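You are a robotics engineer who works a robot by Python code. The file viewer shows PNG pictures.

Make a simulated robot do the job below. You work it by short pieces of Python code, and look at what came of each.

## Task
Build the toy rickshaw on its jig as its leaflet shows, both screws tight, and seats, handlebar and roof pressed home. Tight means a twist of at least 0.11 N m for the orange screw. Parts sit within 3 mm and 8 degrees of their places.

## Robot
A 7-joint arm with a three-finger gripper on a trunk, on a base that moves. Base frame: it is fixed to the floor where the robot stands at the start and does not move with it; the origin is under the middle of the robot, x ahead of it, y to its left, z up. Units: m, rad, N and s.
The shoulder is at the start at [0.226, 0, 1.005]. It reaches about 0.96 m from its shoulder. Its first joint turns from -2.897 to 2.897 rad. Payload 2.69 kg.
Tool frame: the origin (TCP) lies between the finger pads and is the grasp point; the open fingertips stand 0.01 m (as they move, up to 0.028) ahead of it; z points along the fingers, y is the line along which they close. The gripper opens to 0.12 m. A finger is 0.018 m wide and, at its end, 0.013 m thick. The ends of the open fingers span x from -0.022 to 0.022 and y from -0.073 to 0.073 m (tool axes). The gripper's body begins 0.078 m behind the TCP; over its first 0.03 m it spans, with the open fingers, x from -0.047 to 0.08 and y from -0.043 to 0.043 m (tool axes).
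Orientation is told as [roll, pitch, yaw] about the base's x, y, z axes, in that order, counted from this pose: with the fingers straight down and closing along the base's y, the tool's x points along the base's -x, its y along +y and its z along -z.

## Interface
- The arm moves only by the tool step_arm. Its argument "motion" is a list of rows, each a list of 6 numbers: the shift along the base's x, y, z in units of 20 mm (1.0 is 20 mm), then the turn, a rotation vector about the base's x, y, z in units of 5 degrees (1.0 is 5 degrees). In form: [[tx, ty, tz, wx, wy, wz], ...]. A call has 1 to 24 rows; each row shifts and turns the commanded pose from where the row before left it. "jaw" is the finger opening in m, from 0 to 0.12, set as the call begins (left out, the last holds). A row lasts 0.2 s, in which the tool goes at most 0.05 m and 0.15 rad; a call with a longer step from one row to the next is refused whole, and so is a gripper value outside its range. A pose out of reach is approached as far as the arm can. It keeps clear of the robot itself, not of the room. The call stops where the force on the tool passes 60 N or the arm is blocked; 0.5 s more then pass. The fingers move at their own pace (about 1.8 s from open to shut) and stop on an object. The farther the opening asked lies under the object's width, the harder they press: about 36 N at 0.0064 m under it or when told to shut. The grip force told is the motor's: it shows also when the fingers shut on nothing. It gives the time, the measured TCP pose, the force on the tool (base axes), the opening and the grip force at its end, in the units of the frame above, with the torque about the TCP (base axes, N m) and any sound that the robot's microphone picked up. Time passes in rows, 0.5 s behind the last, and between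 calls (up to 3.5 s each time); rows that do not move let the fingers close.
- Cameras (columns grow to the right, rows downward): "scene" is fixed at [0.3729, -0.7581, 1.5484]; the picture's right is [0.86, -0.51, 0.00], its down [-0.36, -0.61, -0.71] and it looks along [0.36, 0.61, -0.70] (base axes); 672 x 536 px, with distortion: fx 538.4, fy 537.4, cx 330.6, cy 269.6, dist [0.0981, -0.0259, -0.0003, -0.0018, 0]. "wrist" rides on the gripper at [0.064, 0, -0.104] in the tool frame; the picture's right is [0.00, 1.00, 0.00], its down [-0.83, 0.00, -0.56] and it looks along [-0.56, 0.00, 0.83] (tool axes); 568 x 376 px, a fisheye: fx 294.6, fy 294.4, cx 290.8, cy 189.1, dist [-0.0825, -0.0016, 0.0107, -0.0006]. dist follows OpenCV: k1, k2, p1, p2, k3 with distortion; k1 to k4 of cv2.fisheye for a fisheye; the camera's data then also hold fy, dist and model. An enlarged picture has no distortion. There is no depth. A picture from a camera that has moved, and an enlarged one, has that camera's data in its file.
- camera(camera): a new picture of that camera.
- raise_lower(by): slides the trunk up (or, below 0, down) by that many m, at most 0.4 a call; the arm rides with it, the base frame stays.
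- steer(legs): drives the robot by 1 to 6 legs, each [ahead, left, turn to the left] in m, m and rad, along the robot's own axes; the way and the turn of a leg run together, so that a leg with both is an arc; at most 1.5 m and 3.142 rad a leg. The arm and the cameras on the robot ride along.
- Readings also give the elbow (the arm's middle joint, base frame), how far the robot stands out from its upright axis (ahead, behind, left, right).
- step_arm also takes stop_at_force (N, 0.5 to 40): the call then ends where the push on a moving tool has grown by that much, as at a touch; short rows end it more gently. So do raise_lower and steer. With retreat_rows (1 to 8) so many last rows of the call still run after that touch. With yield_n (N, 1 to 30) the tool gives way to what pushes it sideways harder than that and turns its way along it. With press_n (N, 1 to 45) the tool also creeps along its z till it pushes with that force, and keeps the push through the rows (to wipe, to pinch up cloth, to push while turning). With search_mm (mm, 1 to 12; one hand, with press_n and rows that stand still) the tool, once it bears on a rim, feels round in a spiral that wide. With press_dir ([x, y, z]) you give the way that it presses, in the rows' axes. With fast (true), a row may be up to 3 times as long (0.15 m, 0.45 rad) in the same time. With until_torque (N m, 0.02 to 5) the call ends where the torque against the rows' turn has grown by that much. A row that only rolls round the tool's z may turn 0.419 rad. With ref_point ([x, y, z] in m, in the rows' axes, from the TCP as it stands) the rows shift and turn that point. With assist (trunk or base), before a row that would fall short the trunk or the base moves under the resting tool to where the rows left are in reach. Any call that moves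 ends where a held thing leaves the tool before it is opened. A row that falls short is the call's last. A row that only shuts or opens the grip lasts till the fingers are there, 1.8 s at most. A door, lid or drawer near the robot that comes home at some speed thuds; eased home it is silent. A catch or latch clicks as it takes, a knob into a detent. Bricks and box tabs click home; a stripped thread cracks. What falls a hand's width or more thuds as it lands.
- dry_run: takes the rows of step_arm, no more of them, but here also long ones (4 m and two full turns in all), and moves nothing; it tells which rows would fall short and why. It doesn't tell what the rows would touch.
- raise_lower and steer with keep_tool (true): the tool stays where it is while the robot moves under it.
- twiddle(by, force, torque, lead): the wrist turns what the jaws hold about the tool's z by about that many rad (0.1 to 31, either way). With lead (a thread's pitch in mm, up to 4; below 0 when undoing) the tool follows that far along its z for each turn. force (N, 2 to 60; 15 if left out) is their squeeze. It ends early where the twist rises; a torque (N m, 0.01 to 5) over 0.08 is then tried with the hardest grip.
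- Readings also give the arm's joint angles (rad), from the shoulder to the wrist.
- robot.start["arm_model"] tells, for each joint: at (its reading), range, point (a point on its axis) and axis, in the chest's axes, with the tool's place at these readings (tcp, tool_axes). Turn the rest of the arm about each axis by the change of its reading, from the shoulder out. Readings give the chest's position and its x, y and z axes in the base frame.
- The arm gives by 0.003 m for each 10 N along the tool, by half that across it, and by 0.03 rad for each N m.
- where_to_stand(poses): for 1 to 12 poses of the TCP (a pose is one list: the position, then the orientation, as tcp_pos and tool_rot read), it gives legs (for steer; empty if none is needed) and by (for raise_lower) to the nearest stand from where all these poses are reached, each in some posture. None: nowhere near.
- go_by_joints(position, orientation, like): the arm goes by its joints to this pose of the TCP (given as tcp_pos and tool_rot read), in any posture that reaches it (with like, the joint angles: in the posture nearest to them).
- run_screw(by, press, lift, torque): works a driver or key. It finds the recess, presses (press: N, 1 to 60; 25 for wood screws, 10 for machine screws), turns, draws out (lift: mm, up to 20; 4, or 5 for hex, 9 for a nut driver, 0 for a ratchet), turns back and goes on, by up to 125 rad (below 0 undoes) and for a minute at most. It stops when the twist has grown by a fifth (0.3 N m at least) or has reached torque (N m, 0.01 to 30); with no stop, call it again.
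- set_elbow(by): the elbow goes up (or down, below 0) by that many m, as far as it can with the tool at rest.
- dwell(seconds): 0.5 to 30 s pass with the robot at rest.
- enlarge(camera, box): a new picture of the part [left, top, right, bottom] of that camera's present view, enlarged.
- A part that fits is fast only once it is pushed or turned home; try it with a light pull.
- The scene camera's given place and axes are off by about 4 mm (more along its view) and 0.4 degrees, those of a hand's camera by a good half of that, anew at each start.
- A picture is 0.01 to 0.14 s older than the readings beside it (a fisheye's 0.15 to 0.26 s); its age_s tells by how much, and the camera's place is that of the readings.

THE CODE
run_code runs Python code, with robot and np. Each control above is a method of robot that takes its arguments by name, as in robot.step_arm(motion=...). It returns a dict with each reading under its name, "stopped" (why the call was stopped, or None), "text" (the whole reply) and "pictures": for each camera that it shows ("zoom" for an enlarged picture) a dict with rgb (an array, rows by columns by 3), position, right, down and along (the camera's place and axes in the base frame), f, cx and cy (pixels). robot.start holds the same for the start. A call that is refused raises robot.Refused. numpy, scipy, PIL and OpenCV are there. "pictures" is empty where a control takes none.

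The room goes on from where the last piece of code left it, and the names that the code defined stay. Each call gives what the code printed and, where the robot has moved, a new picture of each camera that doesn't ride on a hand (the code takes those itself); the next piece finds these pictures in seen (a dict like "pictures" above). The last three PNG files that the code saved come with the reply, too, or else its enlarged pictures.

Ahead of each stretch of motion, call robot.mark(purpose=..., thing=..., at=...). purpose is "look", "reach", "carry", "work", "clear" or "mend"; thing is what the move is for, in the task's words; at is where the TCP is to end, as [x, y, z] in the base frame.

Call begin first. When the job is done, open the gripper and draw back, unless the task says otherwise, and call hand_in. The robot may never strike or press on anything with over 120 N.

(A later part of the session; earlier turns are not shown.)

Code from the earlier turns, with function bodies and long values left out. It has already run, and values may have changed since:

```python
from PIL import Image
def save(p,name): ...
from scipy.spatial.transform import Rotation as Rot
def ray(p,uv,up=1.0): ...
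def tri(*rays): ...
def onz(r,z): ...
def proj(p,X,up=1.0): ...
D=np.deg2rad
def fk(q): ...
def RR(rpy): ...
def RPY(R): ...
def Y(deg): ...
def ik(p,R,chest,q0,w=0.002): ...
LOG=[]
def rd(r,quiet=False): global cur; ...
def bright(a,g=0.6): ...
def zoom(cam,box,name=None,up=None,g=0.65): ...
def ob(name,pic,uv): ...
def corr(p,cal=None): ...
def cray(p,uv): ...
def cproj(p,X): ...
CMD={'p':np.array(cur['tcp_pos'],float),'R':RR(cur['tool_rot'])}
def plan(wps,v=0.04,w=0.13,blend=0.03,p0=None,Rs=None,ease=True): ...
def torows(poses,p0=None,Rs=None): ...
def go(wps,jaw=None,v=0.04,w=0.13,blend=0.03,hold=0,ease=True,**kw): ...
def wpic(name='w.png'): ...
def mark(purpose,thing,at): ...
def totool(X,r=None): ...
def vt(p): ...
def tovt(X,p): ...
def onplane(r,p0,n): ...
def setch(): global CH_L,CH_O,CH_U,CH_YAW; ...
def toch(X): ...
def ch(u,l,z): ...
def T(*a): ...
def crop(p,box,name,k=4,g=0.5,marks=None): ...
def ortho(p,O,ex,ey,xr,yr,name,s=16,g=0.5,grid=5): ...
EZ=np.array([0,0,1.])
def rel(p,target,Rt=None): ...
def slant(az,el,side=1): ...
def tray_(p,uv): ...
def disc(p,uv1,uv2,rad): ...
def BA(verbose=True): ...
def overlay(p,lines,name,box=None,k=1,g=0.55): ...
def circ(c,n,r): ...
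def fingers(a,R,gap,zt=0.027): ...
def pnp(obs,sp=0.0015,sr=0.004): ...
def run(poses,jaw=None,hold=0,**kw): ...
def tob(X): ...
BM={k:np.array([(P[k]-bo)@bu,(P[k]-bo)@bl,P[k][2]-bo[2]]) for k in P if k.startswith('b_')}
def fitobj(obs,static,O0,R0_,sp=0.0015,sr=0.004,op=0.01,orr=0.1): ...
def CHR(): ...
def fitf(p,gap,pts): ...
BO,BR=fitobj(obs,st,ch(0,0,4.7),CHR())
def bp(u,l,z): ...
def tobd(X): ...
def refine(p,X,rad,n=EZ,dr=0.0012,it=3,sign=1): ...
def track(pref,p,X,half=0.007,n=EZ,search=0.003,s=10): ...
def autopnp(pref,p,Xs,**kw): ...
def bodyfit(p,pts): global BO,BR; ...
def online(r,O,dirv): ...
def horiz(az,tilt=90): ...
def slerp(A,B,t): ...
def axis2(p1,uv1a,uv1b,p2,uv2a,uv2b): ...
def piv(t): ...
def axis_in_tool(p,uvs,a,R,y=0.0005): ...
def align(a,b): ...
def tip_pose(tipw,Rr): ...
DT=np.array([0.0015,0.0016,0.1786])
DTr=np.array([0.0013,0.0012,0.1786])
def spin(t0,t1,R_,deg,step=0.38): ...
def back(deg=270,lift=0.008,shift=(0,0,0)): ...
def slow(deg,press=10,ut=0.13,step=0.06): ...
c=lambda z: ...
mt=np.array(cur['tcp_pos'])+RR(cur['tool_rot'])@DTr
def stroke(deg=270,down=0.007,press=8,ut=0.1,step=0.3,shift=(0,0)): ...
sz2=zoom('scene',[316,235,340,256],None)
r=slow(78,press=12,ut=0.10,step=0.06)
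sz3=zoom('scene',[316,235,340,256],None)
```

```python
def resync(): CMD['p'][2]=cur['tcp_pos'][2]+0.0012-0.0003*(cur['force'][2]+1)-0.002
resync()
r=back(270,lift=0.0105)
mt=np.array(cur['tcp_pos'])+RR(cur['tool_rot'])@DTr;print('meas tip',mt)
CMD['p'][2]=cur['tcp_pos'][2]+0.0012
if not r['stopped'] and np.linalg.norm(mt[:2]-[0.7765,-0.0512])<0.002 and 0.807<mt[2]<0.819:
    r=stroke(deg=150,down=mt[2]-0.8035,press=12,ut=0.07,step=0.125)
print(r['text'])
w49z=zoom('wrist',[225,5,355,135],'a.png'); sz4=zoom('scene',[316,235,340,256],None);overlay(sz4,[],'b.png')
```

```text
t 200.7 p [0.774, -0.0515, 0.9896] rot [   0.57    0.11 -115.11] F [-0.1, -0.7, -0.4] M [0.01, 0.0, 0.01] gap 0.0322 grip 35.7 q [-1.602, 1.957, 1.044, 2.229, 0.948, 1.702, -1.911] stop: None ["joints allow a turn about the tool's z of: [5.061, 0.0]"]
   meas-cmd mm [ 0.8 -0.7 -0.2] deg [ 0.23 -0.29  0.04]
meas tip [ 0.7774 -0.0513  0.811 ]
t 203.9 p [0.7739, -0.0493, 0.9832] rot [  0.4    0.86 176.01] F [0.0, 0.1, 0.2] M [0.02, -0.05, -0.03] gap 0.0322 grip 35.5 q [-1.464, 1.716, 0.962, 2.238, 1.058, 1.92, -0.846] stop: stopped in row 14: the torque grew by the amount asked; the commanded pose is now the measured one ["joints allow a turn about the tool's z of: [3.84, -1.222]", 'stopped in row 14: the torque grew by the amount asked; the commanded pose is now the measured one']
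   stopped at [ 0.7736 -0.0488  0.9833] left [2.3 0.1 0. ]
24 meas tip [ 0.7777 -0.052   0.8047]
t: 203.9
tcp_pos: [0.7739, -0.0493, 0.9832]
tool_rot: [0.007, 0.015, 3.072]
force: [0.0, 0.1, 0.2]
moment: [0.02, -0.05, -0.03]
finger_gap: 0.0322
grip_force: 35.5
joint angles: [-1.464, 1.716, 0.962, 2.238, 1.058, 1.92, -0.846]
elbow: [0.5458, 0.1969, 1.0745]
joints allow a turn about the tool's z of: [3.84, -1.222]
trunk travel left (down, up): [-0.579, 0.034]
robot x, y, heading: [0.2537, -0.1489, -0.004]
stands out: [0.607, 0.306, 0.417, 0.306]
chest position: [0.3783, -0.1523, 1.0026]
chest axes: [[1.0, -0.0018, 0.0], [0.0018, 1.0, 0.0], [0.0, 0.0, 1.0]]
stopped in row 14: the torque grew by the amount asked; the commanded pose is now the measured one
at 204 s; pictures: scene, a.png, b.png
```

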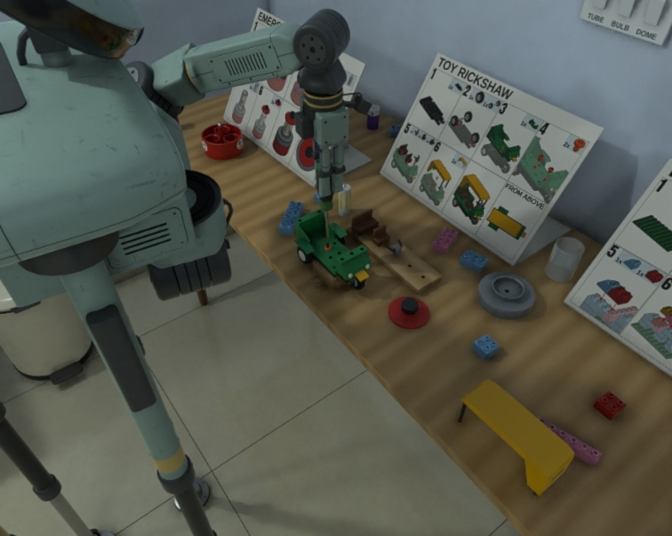

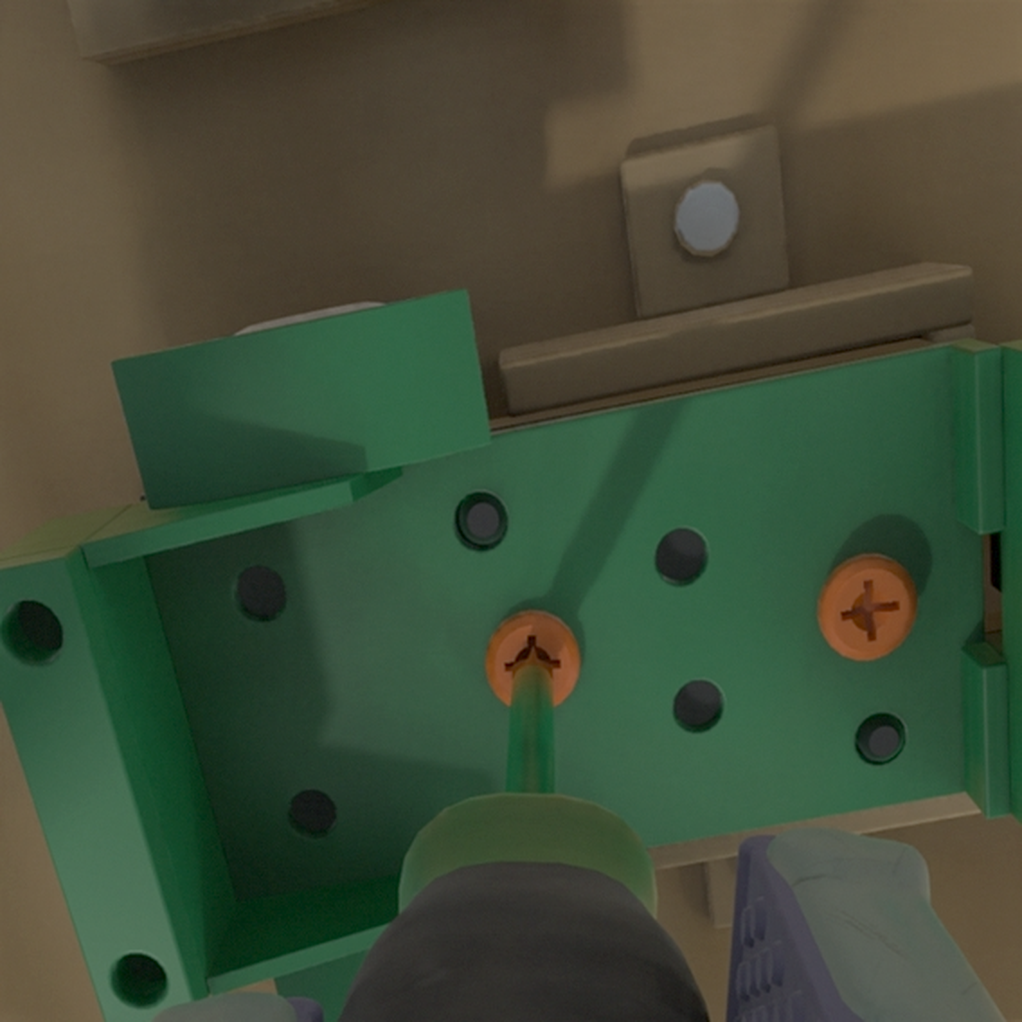

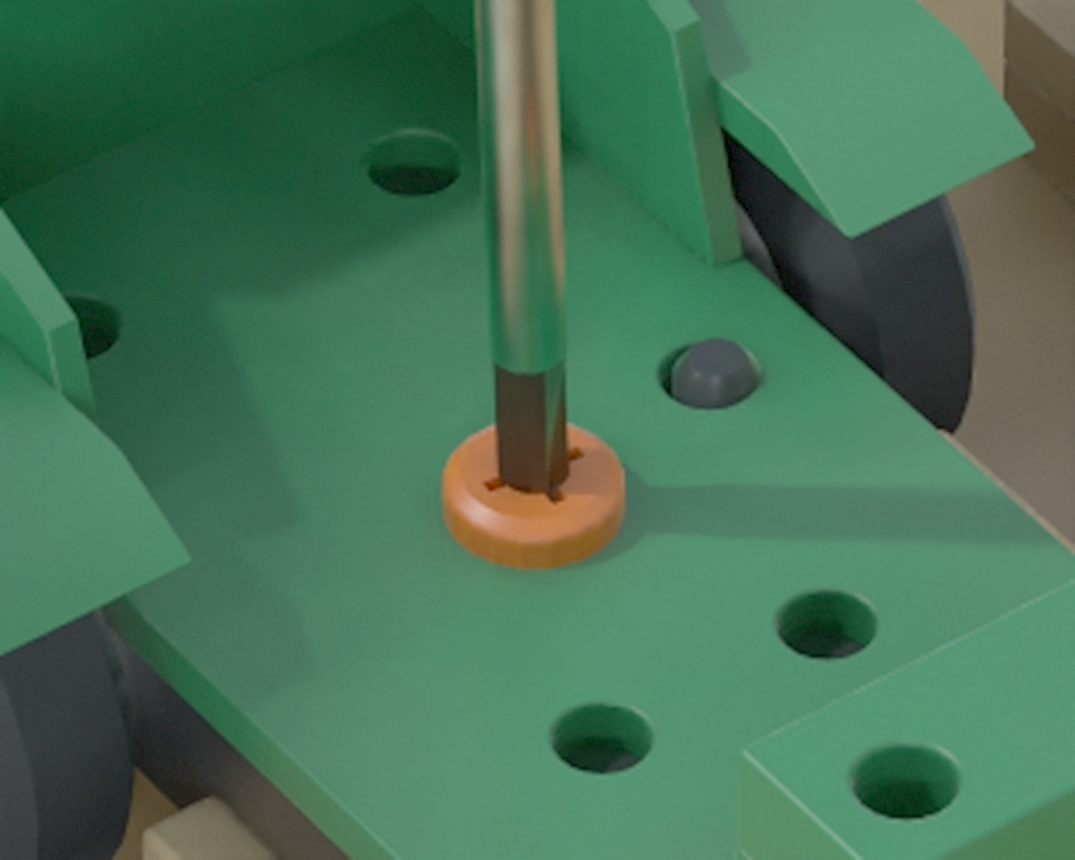

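```python
def sync(): CMD['p']=np.array(cur['tcp_pos'],float);CMD['R']=RR(cur['tool_rot']);LOG[-1]['cmd']=(CMD['p'].copy(),CMD['R'].copy())
sync()
def slow(deg,press=10,ut=0.13,step=0.06,down=0.0):
    R_=CMD['R'].copy();t0=CMD['p']+R_@DTr-[0,0,down]
    pre=[(t0-R_@DTr,R_)] if down else []
    r=run(pre+spin(t0,t0,R_,-deg,step=step),press_n=press,until_torque=ut)
    if r['stopped'] and 'measured one' in r['stopped']: sync()
    print('meas tip', np.array(cur['tcp_pos'])+RR(cur['tool_rot'])@DTr);return r
r=slow(55,press=15,ut=0.16,step=0.045,down=0.003)
print(r['text'])
w50z=zoom('wrist',[225,5,355,135],'a.png'); sz5=zoom('scene',[316,235,340,256],None);overlay(sz5,[],'b.png')
```

```text
t 207.4 p [0.7747, -0.05, 0.9823] rot [  0.     0.8  163.87] F [0.9, 0.1, -0.1] M [0.02, -0.08, 0.11] gap 0.0322 grip 35.6 q [-1.436, 1.682, 0.944, 2.238, 1.073, 1.957, -0.66] stop: stopped in row 8: the torque grew by the amount asked; the commanded pose is now the measured one ["joints allow a turn about the tool's z of: [3.665, -1.396]", 'stopped in row 8: the torque grew by the amount asked; the commanded pose is now the measured one']
   stopped at [ 0.7742 -0.0491  0.9802] left [1.3 0.2 0. ]
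meas tip [ 0.778  -0.0522  0.8037]
t: 207.4
tcp_pos: [0.7747, -0.05, 0.9823]
tool_rot: [0.0, 0.014, 2.86]
force: [0.9, 0.1, -0.1]
moment: [0.02, -0.08, 0.11]
finger_gap: 0.0322
grip_force: 35.6
joint angles: [-1.436, 1.682, 0.944, 2.238, 1.073, 1.957, -0.66]
elbow: [0.5541, 0.1962, 1.0657]
joints allow a turn about the tool's z of: [3.665, -1.396]
trunk travel left (down, up): [-0.579, 0.034]
robot x, y, heading: [0.2537, -0.1489, -0.004]
stands out: [0.607, 0.306, 0.415, 0.306]
chest position: [0.3782, -0.1523, 1.0025]
chest axes: [[1.0, -0.0018, 0.0001], [0.0018, 1.0, 0.0], [-0.0001, 0.0, 1.0]]
stopped in row 8: the torque grew by the amount asked; the commanded pose is now the measured one
at 207 s; pictures: scene, a.png, b.png
```

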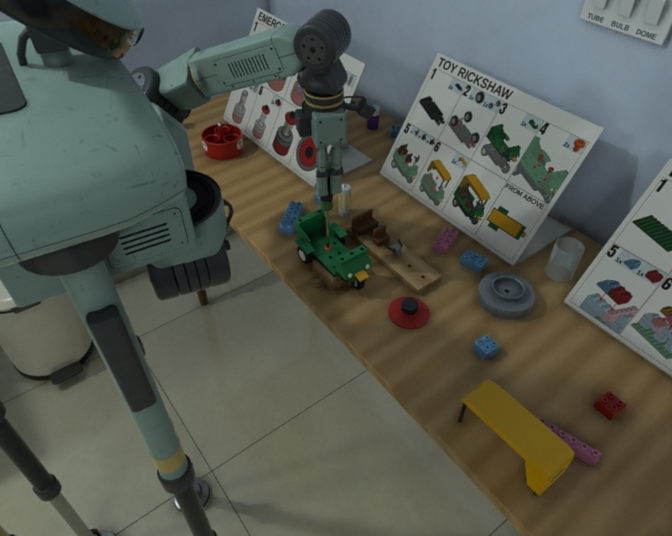

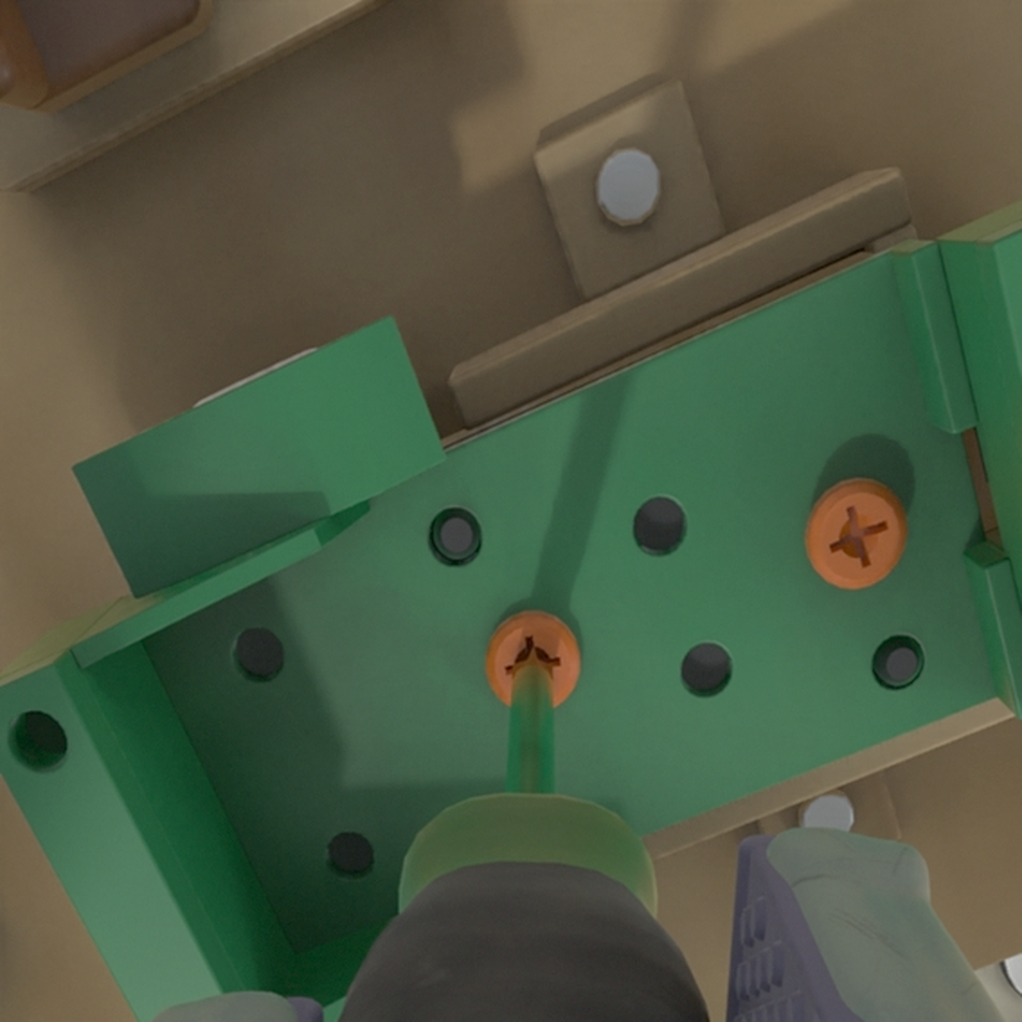

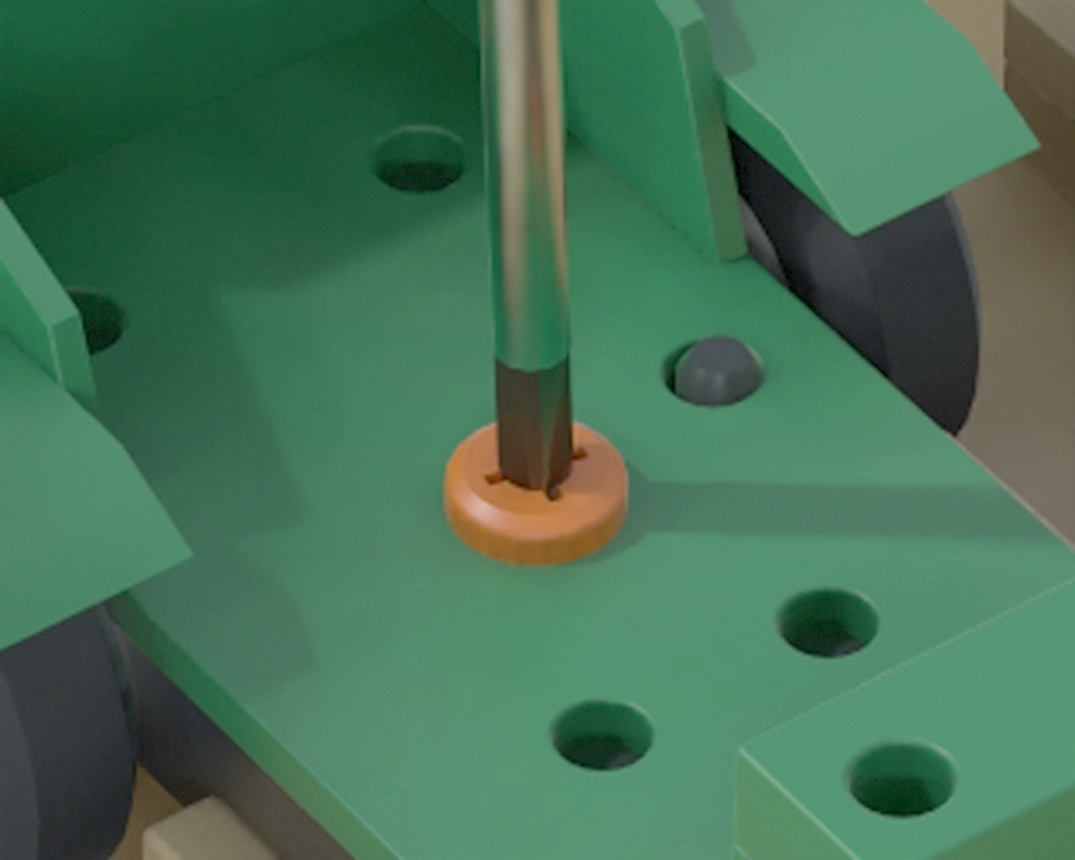

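```python
for i in range(4):
    q=robot.camera(camera='wrist');print({k:v for k,v in q.items() if k in('t','force','moment','mean force')}, list(q.keys()) if i==0 else '')
```

```text
{} ['stopped', 'text', 'taken', 'pictures']
{} 
{} 
{}
at 207 s; pictures: none, as the robot has not moved
```

```python
ms=[cur['moment'][2]]
for i in range(3):
    r=rd(robot.dwell(seconds=0.5));ms.append(r['moment'][2]);LOG[-1]['cmd']=(CMD['p'].copy(),CMD['R'].copy())
print(ms,np.mean(ms));print(r['text'])
```

```text
t 207.9 p [0.7748, -0.0499, 0.9823] rot [  0.     0.8  163.87] F [1.0, 0.0, -0.2] M [0.01, -0.06, 0.09] gap 0.0322 grip 35.6 q [-1.436, 1.682, 0.946, 2.238, 1.073, 1.957, -0.66] stop: None ['mean force: [0.2, 0.73, -0.04]']
t 208.4 p [0.7748, -0.0499, 0.9823] rot [  0.     0.8  163.87] F [0.7, -0.6, -0.1] M [0.03, -0.05, 0.09] gap 0.0322 grip 35.7 q [-1.436, 1.682, 0.946, 2.238, 1.073, 1.957, -0.66] stop: None ['mean force: [0.03, 0.16, -0.17]']
t 208.9 p [0.7748, -0.0499, 0.9823] rot [  0.     0.8  163.87] F [0.3, 0.4, 0.1] M [0.01, -0.05, 0.09] gap 0.0322 grip 35.8 q [-1.436, 1.682, 0.946, 2.238, 1.073, 1.957, -0.66] stop: None ['mean force: [0.15, -0.11, -0.08]']
[0.11, 0.09, 0.09, 0.09] 0.095
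t: 208.9
tcp_pos: [0.7748, -0.0499, 0.9823]
tool_rot: [0.0, 0.014, 2.86]
force: [0.3, 0.4, 0.1]
mean force: [0.15, -0.11, -0.08]
moment: [0.01, -0.05, 0.09]
finger_gap: 0.0322
grip_force: 35.8
joint angles: [-1.436, 1.682, 0.946, 2.238, 1.073, 1.957, -0.66]
elbow: [0.5541, 0.1962, 1.0657]
trunk travel left (down, up): [-0.579, 0.034]
robot x, y, heading: [0.2537, -0.1489, -0.004]
stands out: [0.607, 0.306, 0.415, 0.306]
chest position: [0.3783, -0.1522, 1.0028]
chest axes: [[1.0, -0.0018, 0.0], [0.0018, 1.0, 0.0], [0.0, 0.0, 1.0]]
at 209 s; pictures: scene
```

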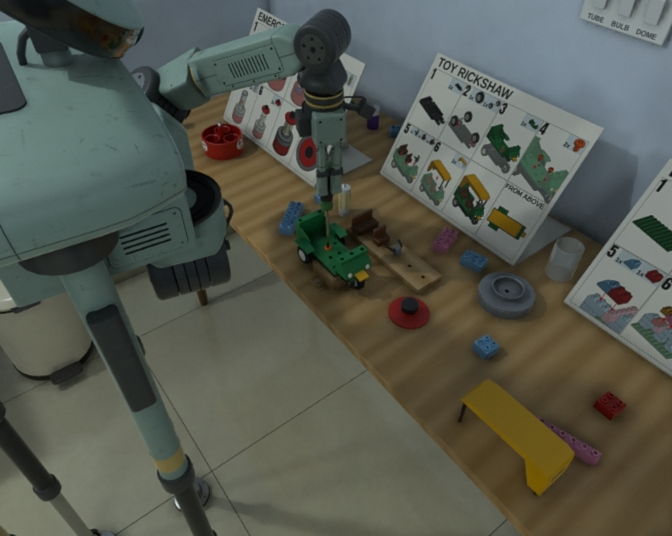

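```python
r=slow(4,press=15,ut=0.12,step=0.025,down=0.003)
print(r['text'])
w51z=zoom('wrist',[225,5,355,135],'a.png'); sz6=zoom('scene',[316,235,340,256],None);overlay(sz6,[],'b.png')
```

```text
t 210.9 p [0.7747, -0.0495, 0.9838] rot [  0.     0.52 160.26] F [-0.5, 0.1, 15.5] M [0.03, 0.04, 0.16] gap 0.0322 grip 36.6 q [-1.422, 1.676, 0.948, 2.231, 1.079, 1.97, -0.602] stop: None ["joints allow a turn about the tool's z of: [3.491, -1.396]"]
   meas-cmd mm [-0.1  0.4  4.5] deg [0.04 0.29 0.39]
meas tip [ 0.777  -0.0516  0.8052]
t: 210.9
tcp_pos: [0.7747, -0.0495, 0.9838]
tool_rot: [0.0, 0.009, 2.797]
force: [-0.5, 0.1, 15.5]
moment: [0.03, 0.04, 0.16]
finger_gap: 0.0322
grip_force: 36.6
joint angles: [-1.422, 1.676, 0.948, 2.231, 1.079, 1.97, -0.602]
elbow: [0.5614, 0.1944, 1.0608]
joints allow a turn about the tool's z of: [3.491, -1.396]
trunk travel left (down, up): [-0.579, 0.034]
robot x, y, heading: [0.2537, -0.1489, -0.004]
stands out: [0.608, 0.306, 0.414, 0.306]
chest position: [0.3785, -0.1512, 1.0019]
chest axes: [[1.0, -0.0017, 0.001], [0.0017, 1.0, 0.0001], [-0.001, -0.0001, 1.0]]
at 211 s; pictures: scene, a.png, b.png
```

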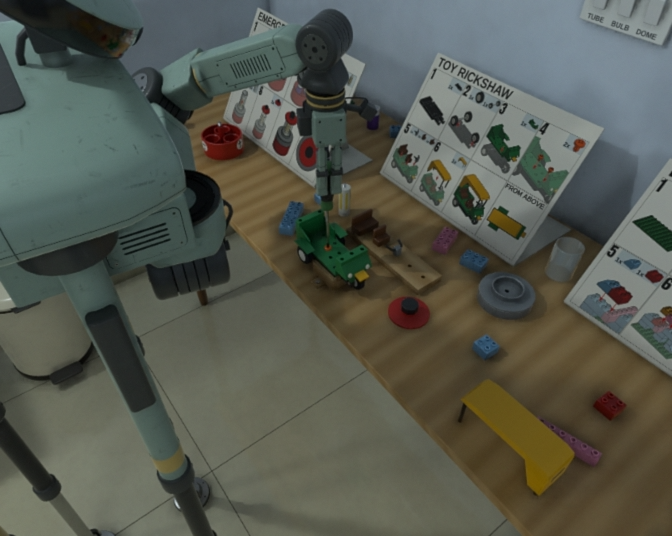

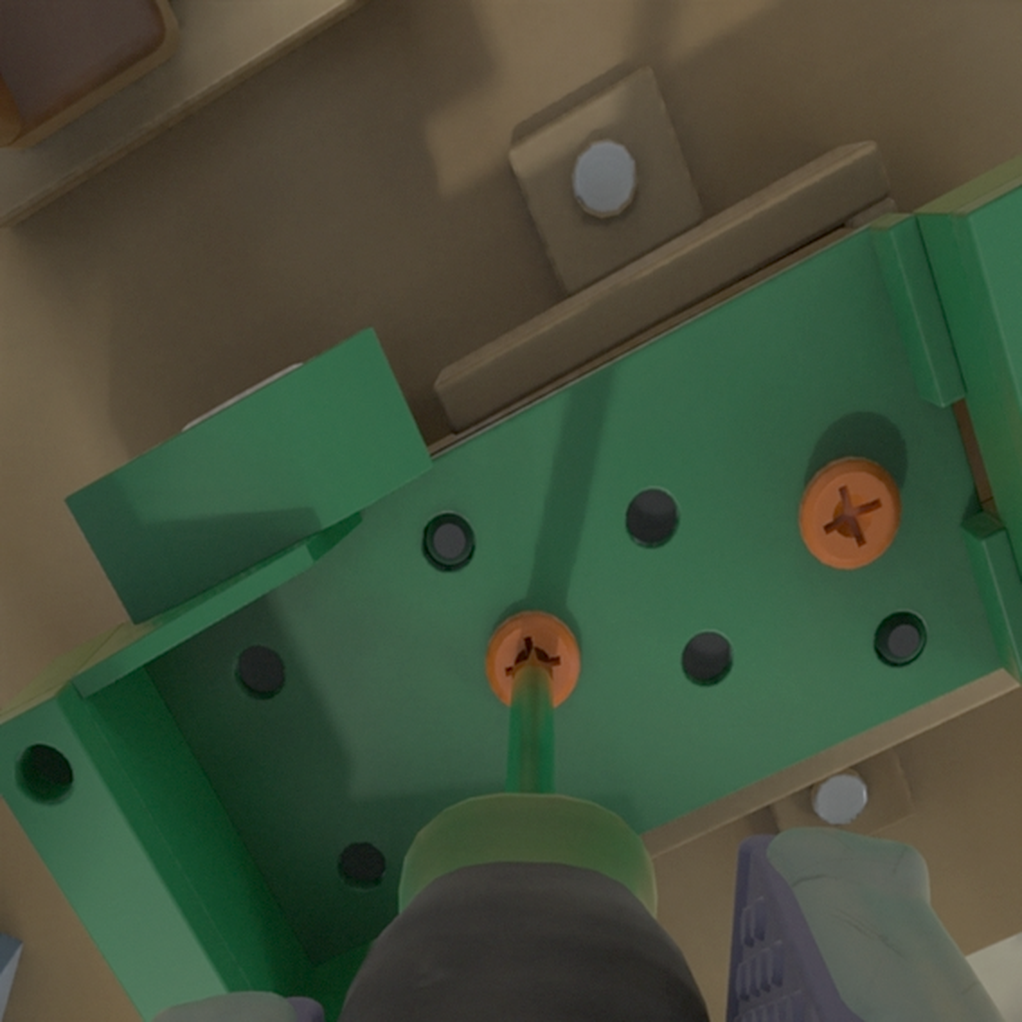

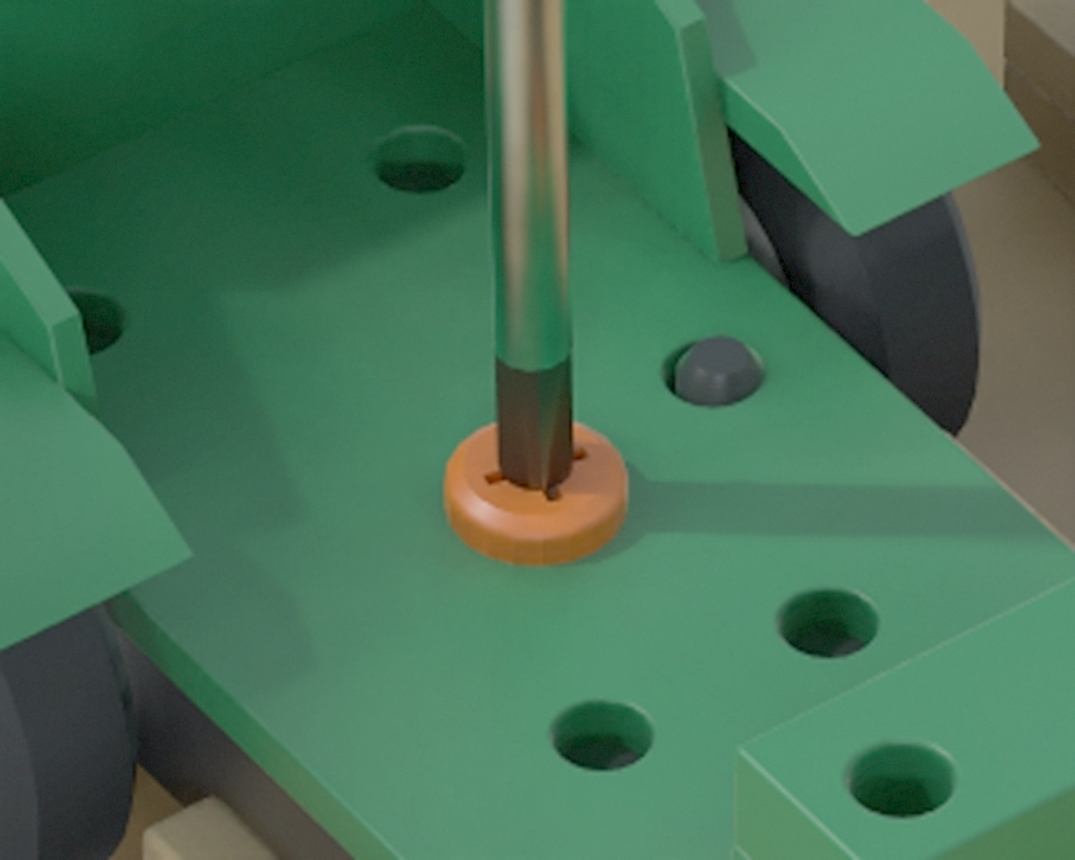

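```python
s51=zoom('scene',[280,195,385,280],'b.png')
W={'b_pR':(448.5,541),'b_s2':(652,517),'b_s1':(707,657),'b_pF':(900.5,638),'b_bench2':(261,671),'b_bench1':(361.5,864),'b_R2':(44,774)}
for k,uv in W.items(): print(k,np.round(cproj(w51z,BO+BR@BM[k])[0],1),uv)
print(np.round(cproj(s51,np.array([BO+BR@BM[k] for k in ['b_R1','b_R2','b_F1','b_F2','b_F3','b_s1','b_s2','b_bench2']])),1))
```

```text
b_pR [453.5 544.4] (448.5, 541)
b_s2 [656.2 517.3] (652, 517)
b_s1 [712.5 656.4] (707, 657)
b_pF [904.6 634.1] (900.5, 638)
b_bench2 [266.6 676. ] (261, 671)
b_bench1 [370.6 867.9] (361.5, 864)
b_R2 [ 53.2 779.8] (44, 774)
[[205.6 255.6]
 [398.6 166.6]
 [636.2 646.4]
 [730.4 588.3]
 [835.6 542.8]
 [515.4 630. ]
 [603.1 585.2]
 [439.1 404.8]]
at 211 s; pictures: b.png
```

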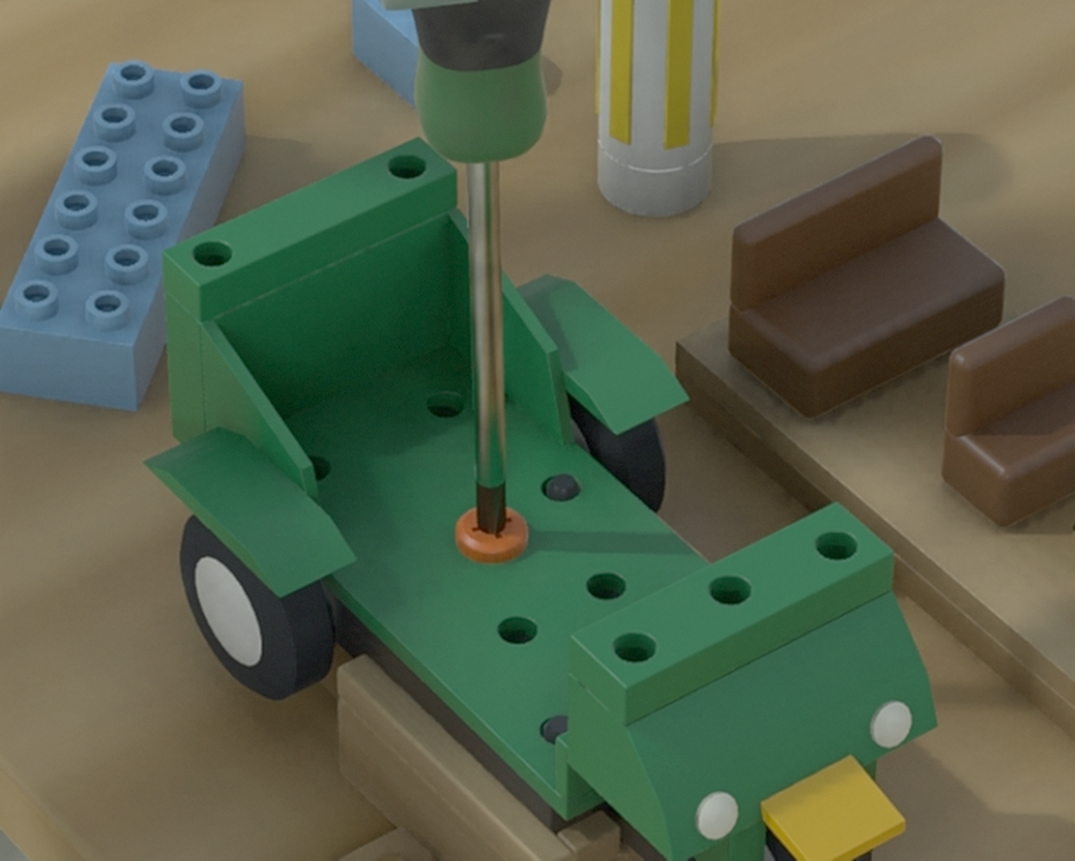

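```python
bodyfit(s51,{'b_R1':(212.5,253),'b_R2':(407,166.5),'b_F1':(633.5,647.5),'b_F2':(729.5,590),'b_F3':(836,545.5),'b_s1':(517.5,630),'b_s2':(606,586),'b_bench2':(445,404)})
a,Rv=pnp([(w51z,uv,BO+BR@BM[k]) for k,uv in W.items()])
SF=onz(cray(w51z,(851.5,515)),BO[2]+0.0078);SR=onz(cray(w51z,(533,663)),BO[2]+0.0048)
print(SF,tobd(SF),SR,tobd(SR),SF-SR,'visual tip',a+Rv@DT)
print('cmd tip',CMD['p']+CMD['R']@DTr, np.rad2deg(RPY(CMD['R'])))
```

```text
body moved [ -0.05  -0.37 -14.5 ] res 1.0
pnp [ 0.64 -1.   -0.81 -0.33  2.18 -1.63] res [0.6 0.4 0.4 1.  1.2 1.2 1.1] tool [ 0.7757 -0.0495  0.9831] [  0.07   0.42 160.2 ] vt-cmd [0.9 0.4 3.8]
[ 0.7822 -0.1026  0.8101] [0.2 0.1 7.8] [ 0.7778 -0.052   0.8071] [-50.5   0.7   4.8] [ 0.0044 -0.0505  0.003 ] visual tip [ 0.7777 -0.0522  0.8045]
cmd tip [ 0.778  -0.0522  0.8007] [ -0.056    0.8002 159.8655]
at 211 s; pictures: none, as the robot has not moved
```

```python
resync();print(CMD['p'])
R_=CMD['R'].copy();t0=CMD['p']+R_@DTr
tF=np.array([0.7816,-0.1020,0.8150])
mark('reach','front orange screw',tF-Y(285)@DTr)
Rz=lambda d:Rot.from_rotvec(EZ*D(d)).as_matrix()
R1=Rz(8)@R_;R2=Rz(10)@R_
poses=[(t0+[0,0,0.005]-R1@DTr,R1),(t0+[0,0,0.013]-R2@DTr,R2)]
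n=7;f=np.cumsum([0.5,1,1,1,1,1,0.5]);f=f/f[-1];ta=np.array([t0[0],t0[1],0.818])
tilt=Rot.from_matrix(R2@Y(170).T).as_rotvec()
for x in f:
    Rk=Rot.from_rotvec(tilt*(1-x)).as_matrix()@Y(170+115*x);tk=ta+(tF-ta)*x+[0,0,0.003*np.sin(np.pi*x)]
    poses.append((tk-Rk@DTr,Rk))
rows=torows(poses);print(np.round(rows,2))
try:
    print(robot.dry_run(motion=rows)['text'])
except Exception as e: print('ERR',e)
```

```text
[ 0.7748 -0.0499  0.978 ]
[[-0.01 -0.02  0.25 -0.    0.    1.6 ]
 [-0.   -0.01  0.4   0.   -0.    0.4 ]
 [ 0.01 -0.22  0.3  -0.02  0.02  1.92]
 [ 0.03 -0.44  0.04 -0.04  0.03  3.84]
 [ 0.04 -0.45  0.01 -0.03  0.03  3.84]
 [ 0.05 -0.45 -0.02 -0.02  0.03  3.84]
 [ 0.06 -0.44 -0.06 -0.01  0.03  3.84]
 [ 0.07 -0.44 -0.09 -0.01  0.03  3.84]
 [ 0.04 -0.22 -0.05  0.    0.01  1.92]]
every row is in reach
at 211 s; pictures: scene
```

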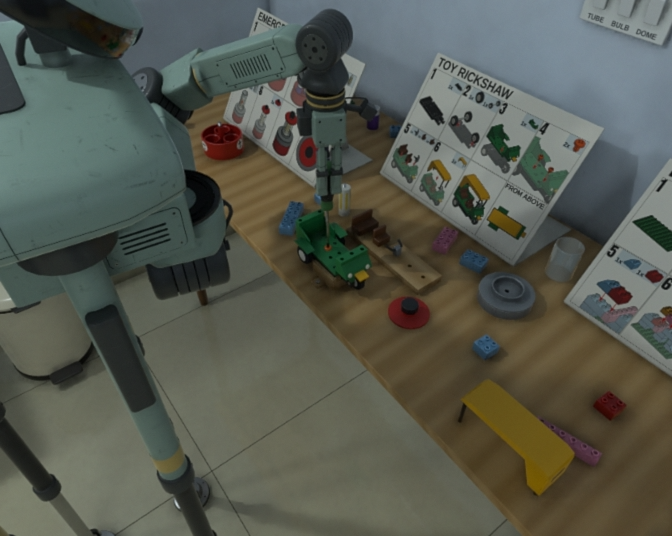

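```python
try:
    r=run(poses,hold=2)
except robot.Refused as e:
    print('refused',e)
    poses=poses[:2];f=np.cumsum([0.5]+[1]*13+[0.5]);f=f/f[-1]
    for x in f:
        Rk=Rot.from_rotvec(tilt*(1-x)).as_matrix()@Y(170+115*x);tk=ta+(tF-ta)*x+[0,0,0.003*np.sin(np.pi*x)]
        poses.append((tk-Rk@DTr,Rk))
    r=run(poses,hold=2)
mt=np.array(cur['tcp_pos'])+RR(cur['tool_rot'])@DTr;print('meas tip',mt)
w52z=zoom('wrist',[225,5,355,135],'a.png'); s52=zoom('scene',[280,195,385,280],'b.png')
```

```text
refused row 3 steps farther than a row can; nothing moved
t 214.8 p [0.7795, -0.1018, 0.9933] rot [  0.34  -0.11 -75.34] F [0.3, -0.5, -0.5] M [0.02, 0.0, -0.03] gap 0.0322 grip 36.5 q [-1.456, 1.983, 1.035, 2.234, 0.922, 1.691, -2.763] stop: None ['mean force: [-0.16, -0.5, -0.98]', "joints allow a turn about the tool's z of: [5.934, 0.0]"]
   meas-cmd mm [-1.3  1.8 -0.3] deg [-0.02 -0.36 -0.34]
meas tip [ 0.7815 -0.1003  0.8147]
at 215 s; pictures: scene, a.png, b.png
```

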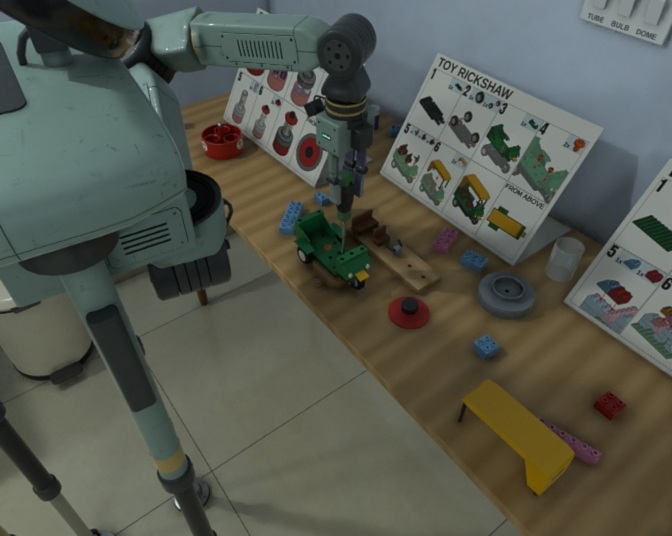

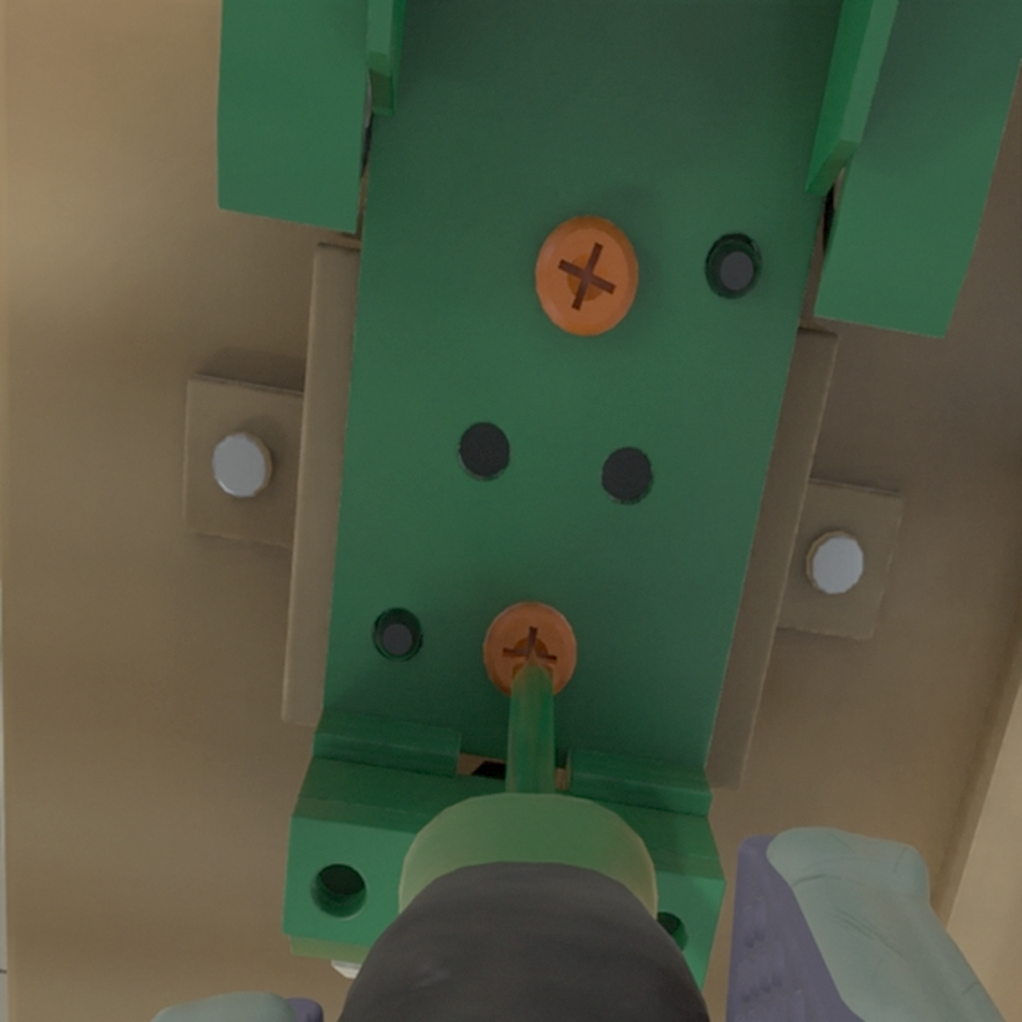

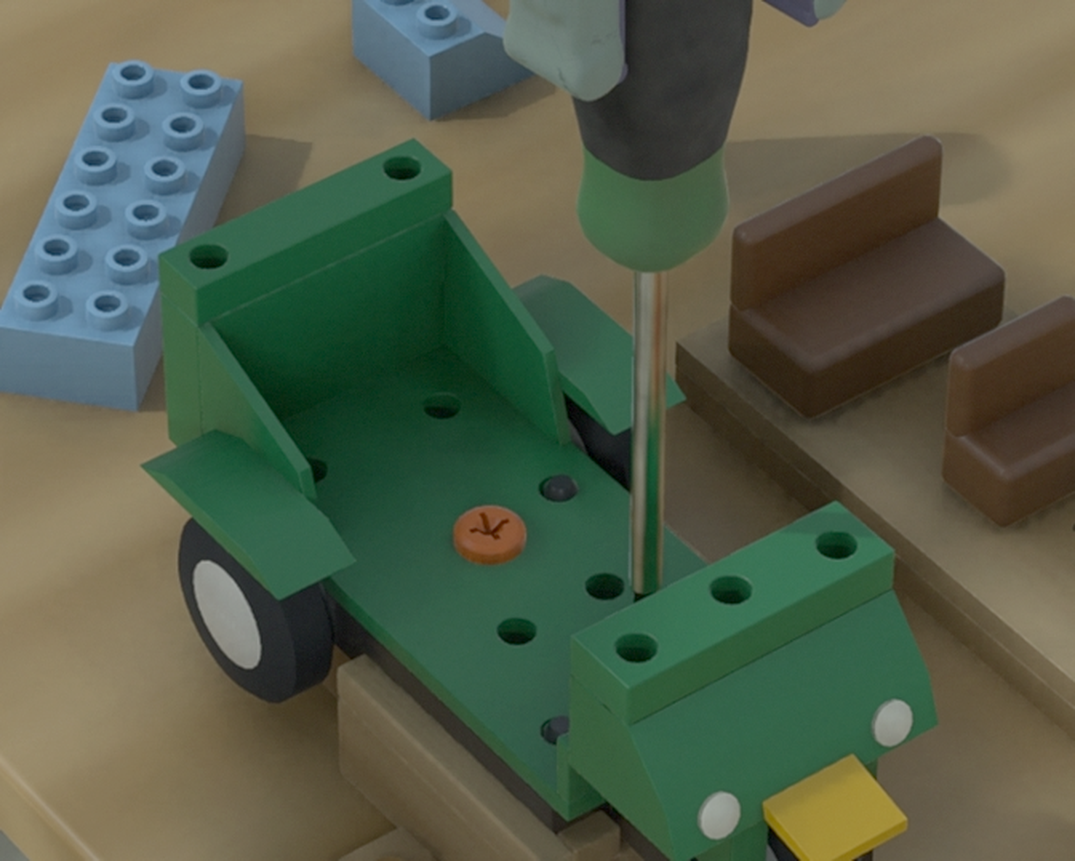

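```python
sz7=zoom('scene',[316,235,340,256],None)
ims=[]
for p_ in (sz4,sz5,sz6,sz7):
    crop(p_,(430,400,640,580),'t.png',k=2.5);ims.append(np.array(Image.open('t.png')))
import os;os.remove('t.png')
Image.fromarray(np.vstack([np.hstack(ims[:2]),np.hstack(ims[2:])])).save('a.png')
```

```text
at 215 s; pictures: a.png
```

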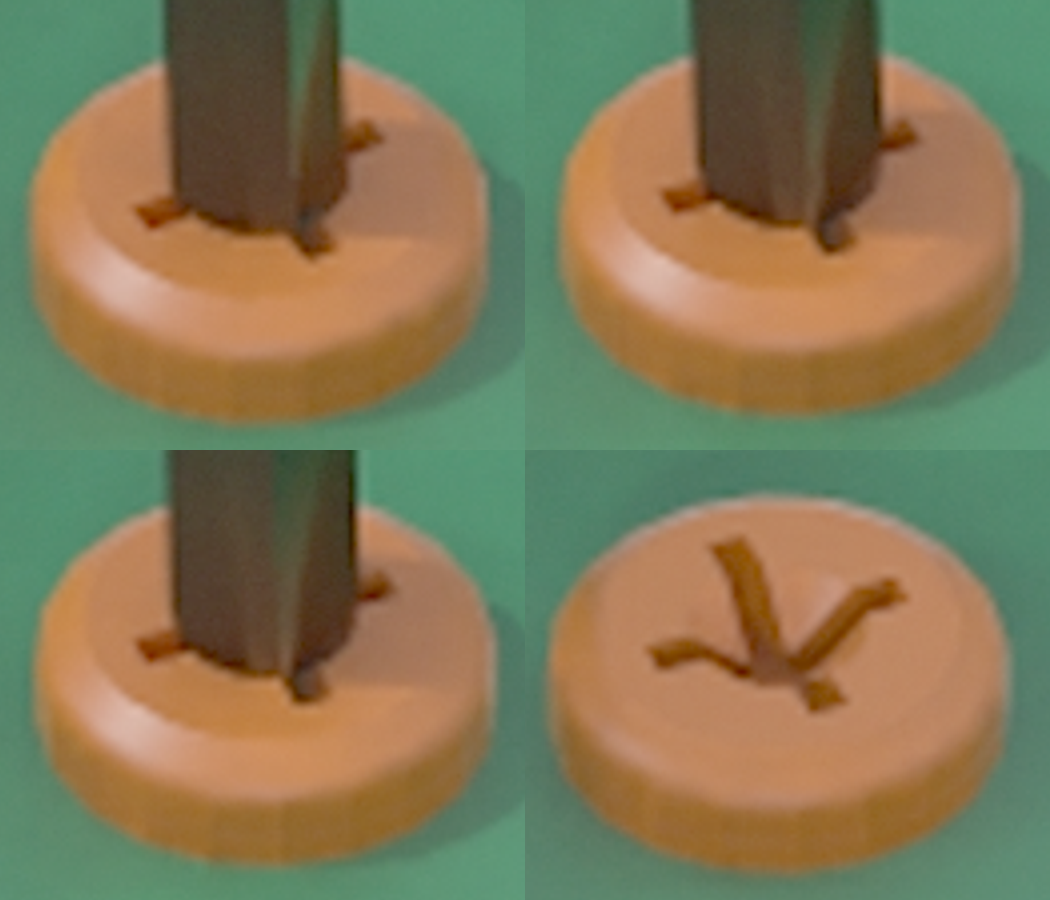

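```python
mark('work','front orange screw',CMD['p']-[0,0,0.009])
r=stroke(deg=315,down=0.007,press=8,ut=0.08,step=0.3,shift=(0,-0.0003))
w53z=zoom('wrist',[225,5,355,135],'a.png'); s53=zoom('scene',[280,195,385,280],'b.png')
```

```text
t 219.7 p [0.7822, -0.1033, 0.9874] rot [  0.06  -0.29 -29.85] F [0.4, -0.1, 8.0] M [-0.1, 0.09, -0.01] gap 0.0322 grip 36.1 q [-1.215, 1.628, 0.904, 2.241, 1.073, 2.032, 2.496] stop: None ["joints allow a turn about the tool's z of: [0.349, -1.571]"]
   meas-cmd mm [0.1 0.7 0.8] deg [-0.09 -0.28  0.15]
22 meas tip [ 0.7825 -0.1019  0.8088]
at 220 s; pictures: scene, a.png, b.png
```

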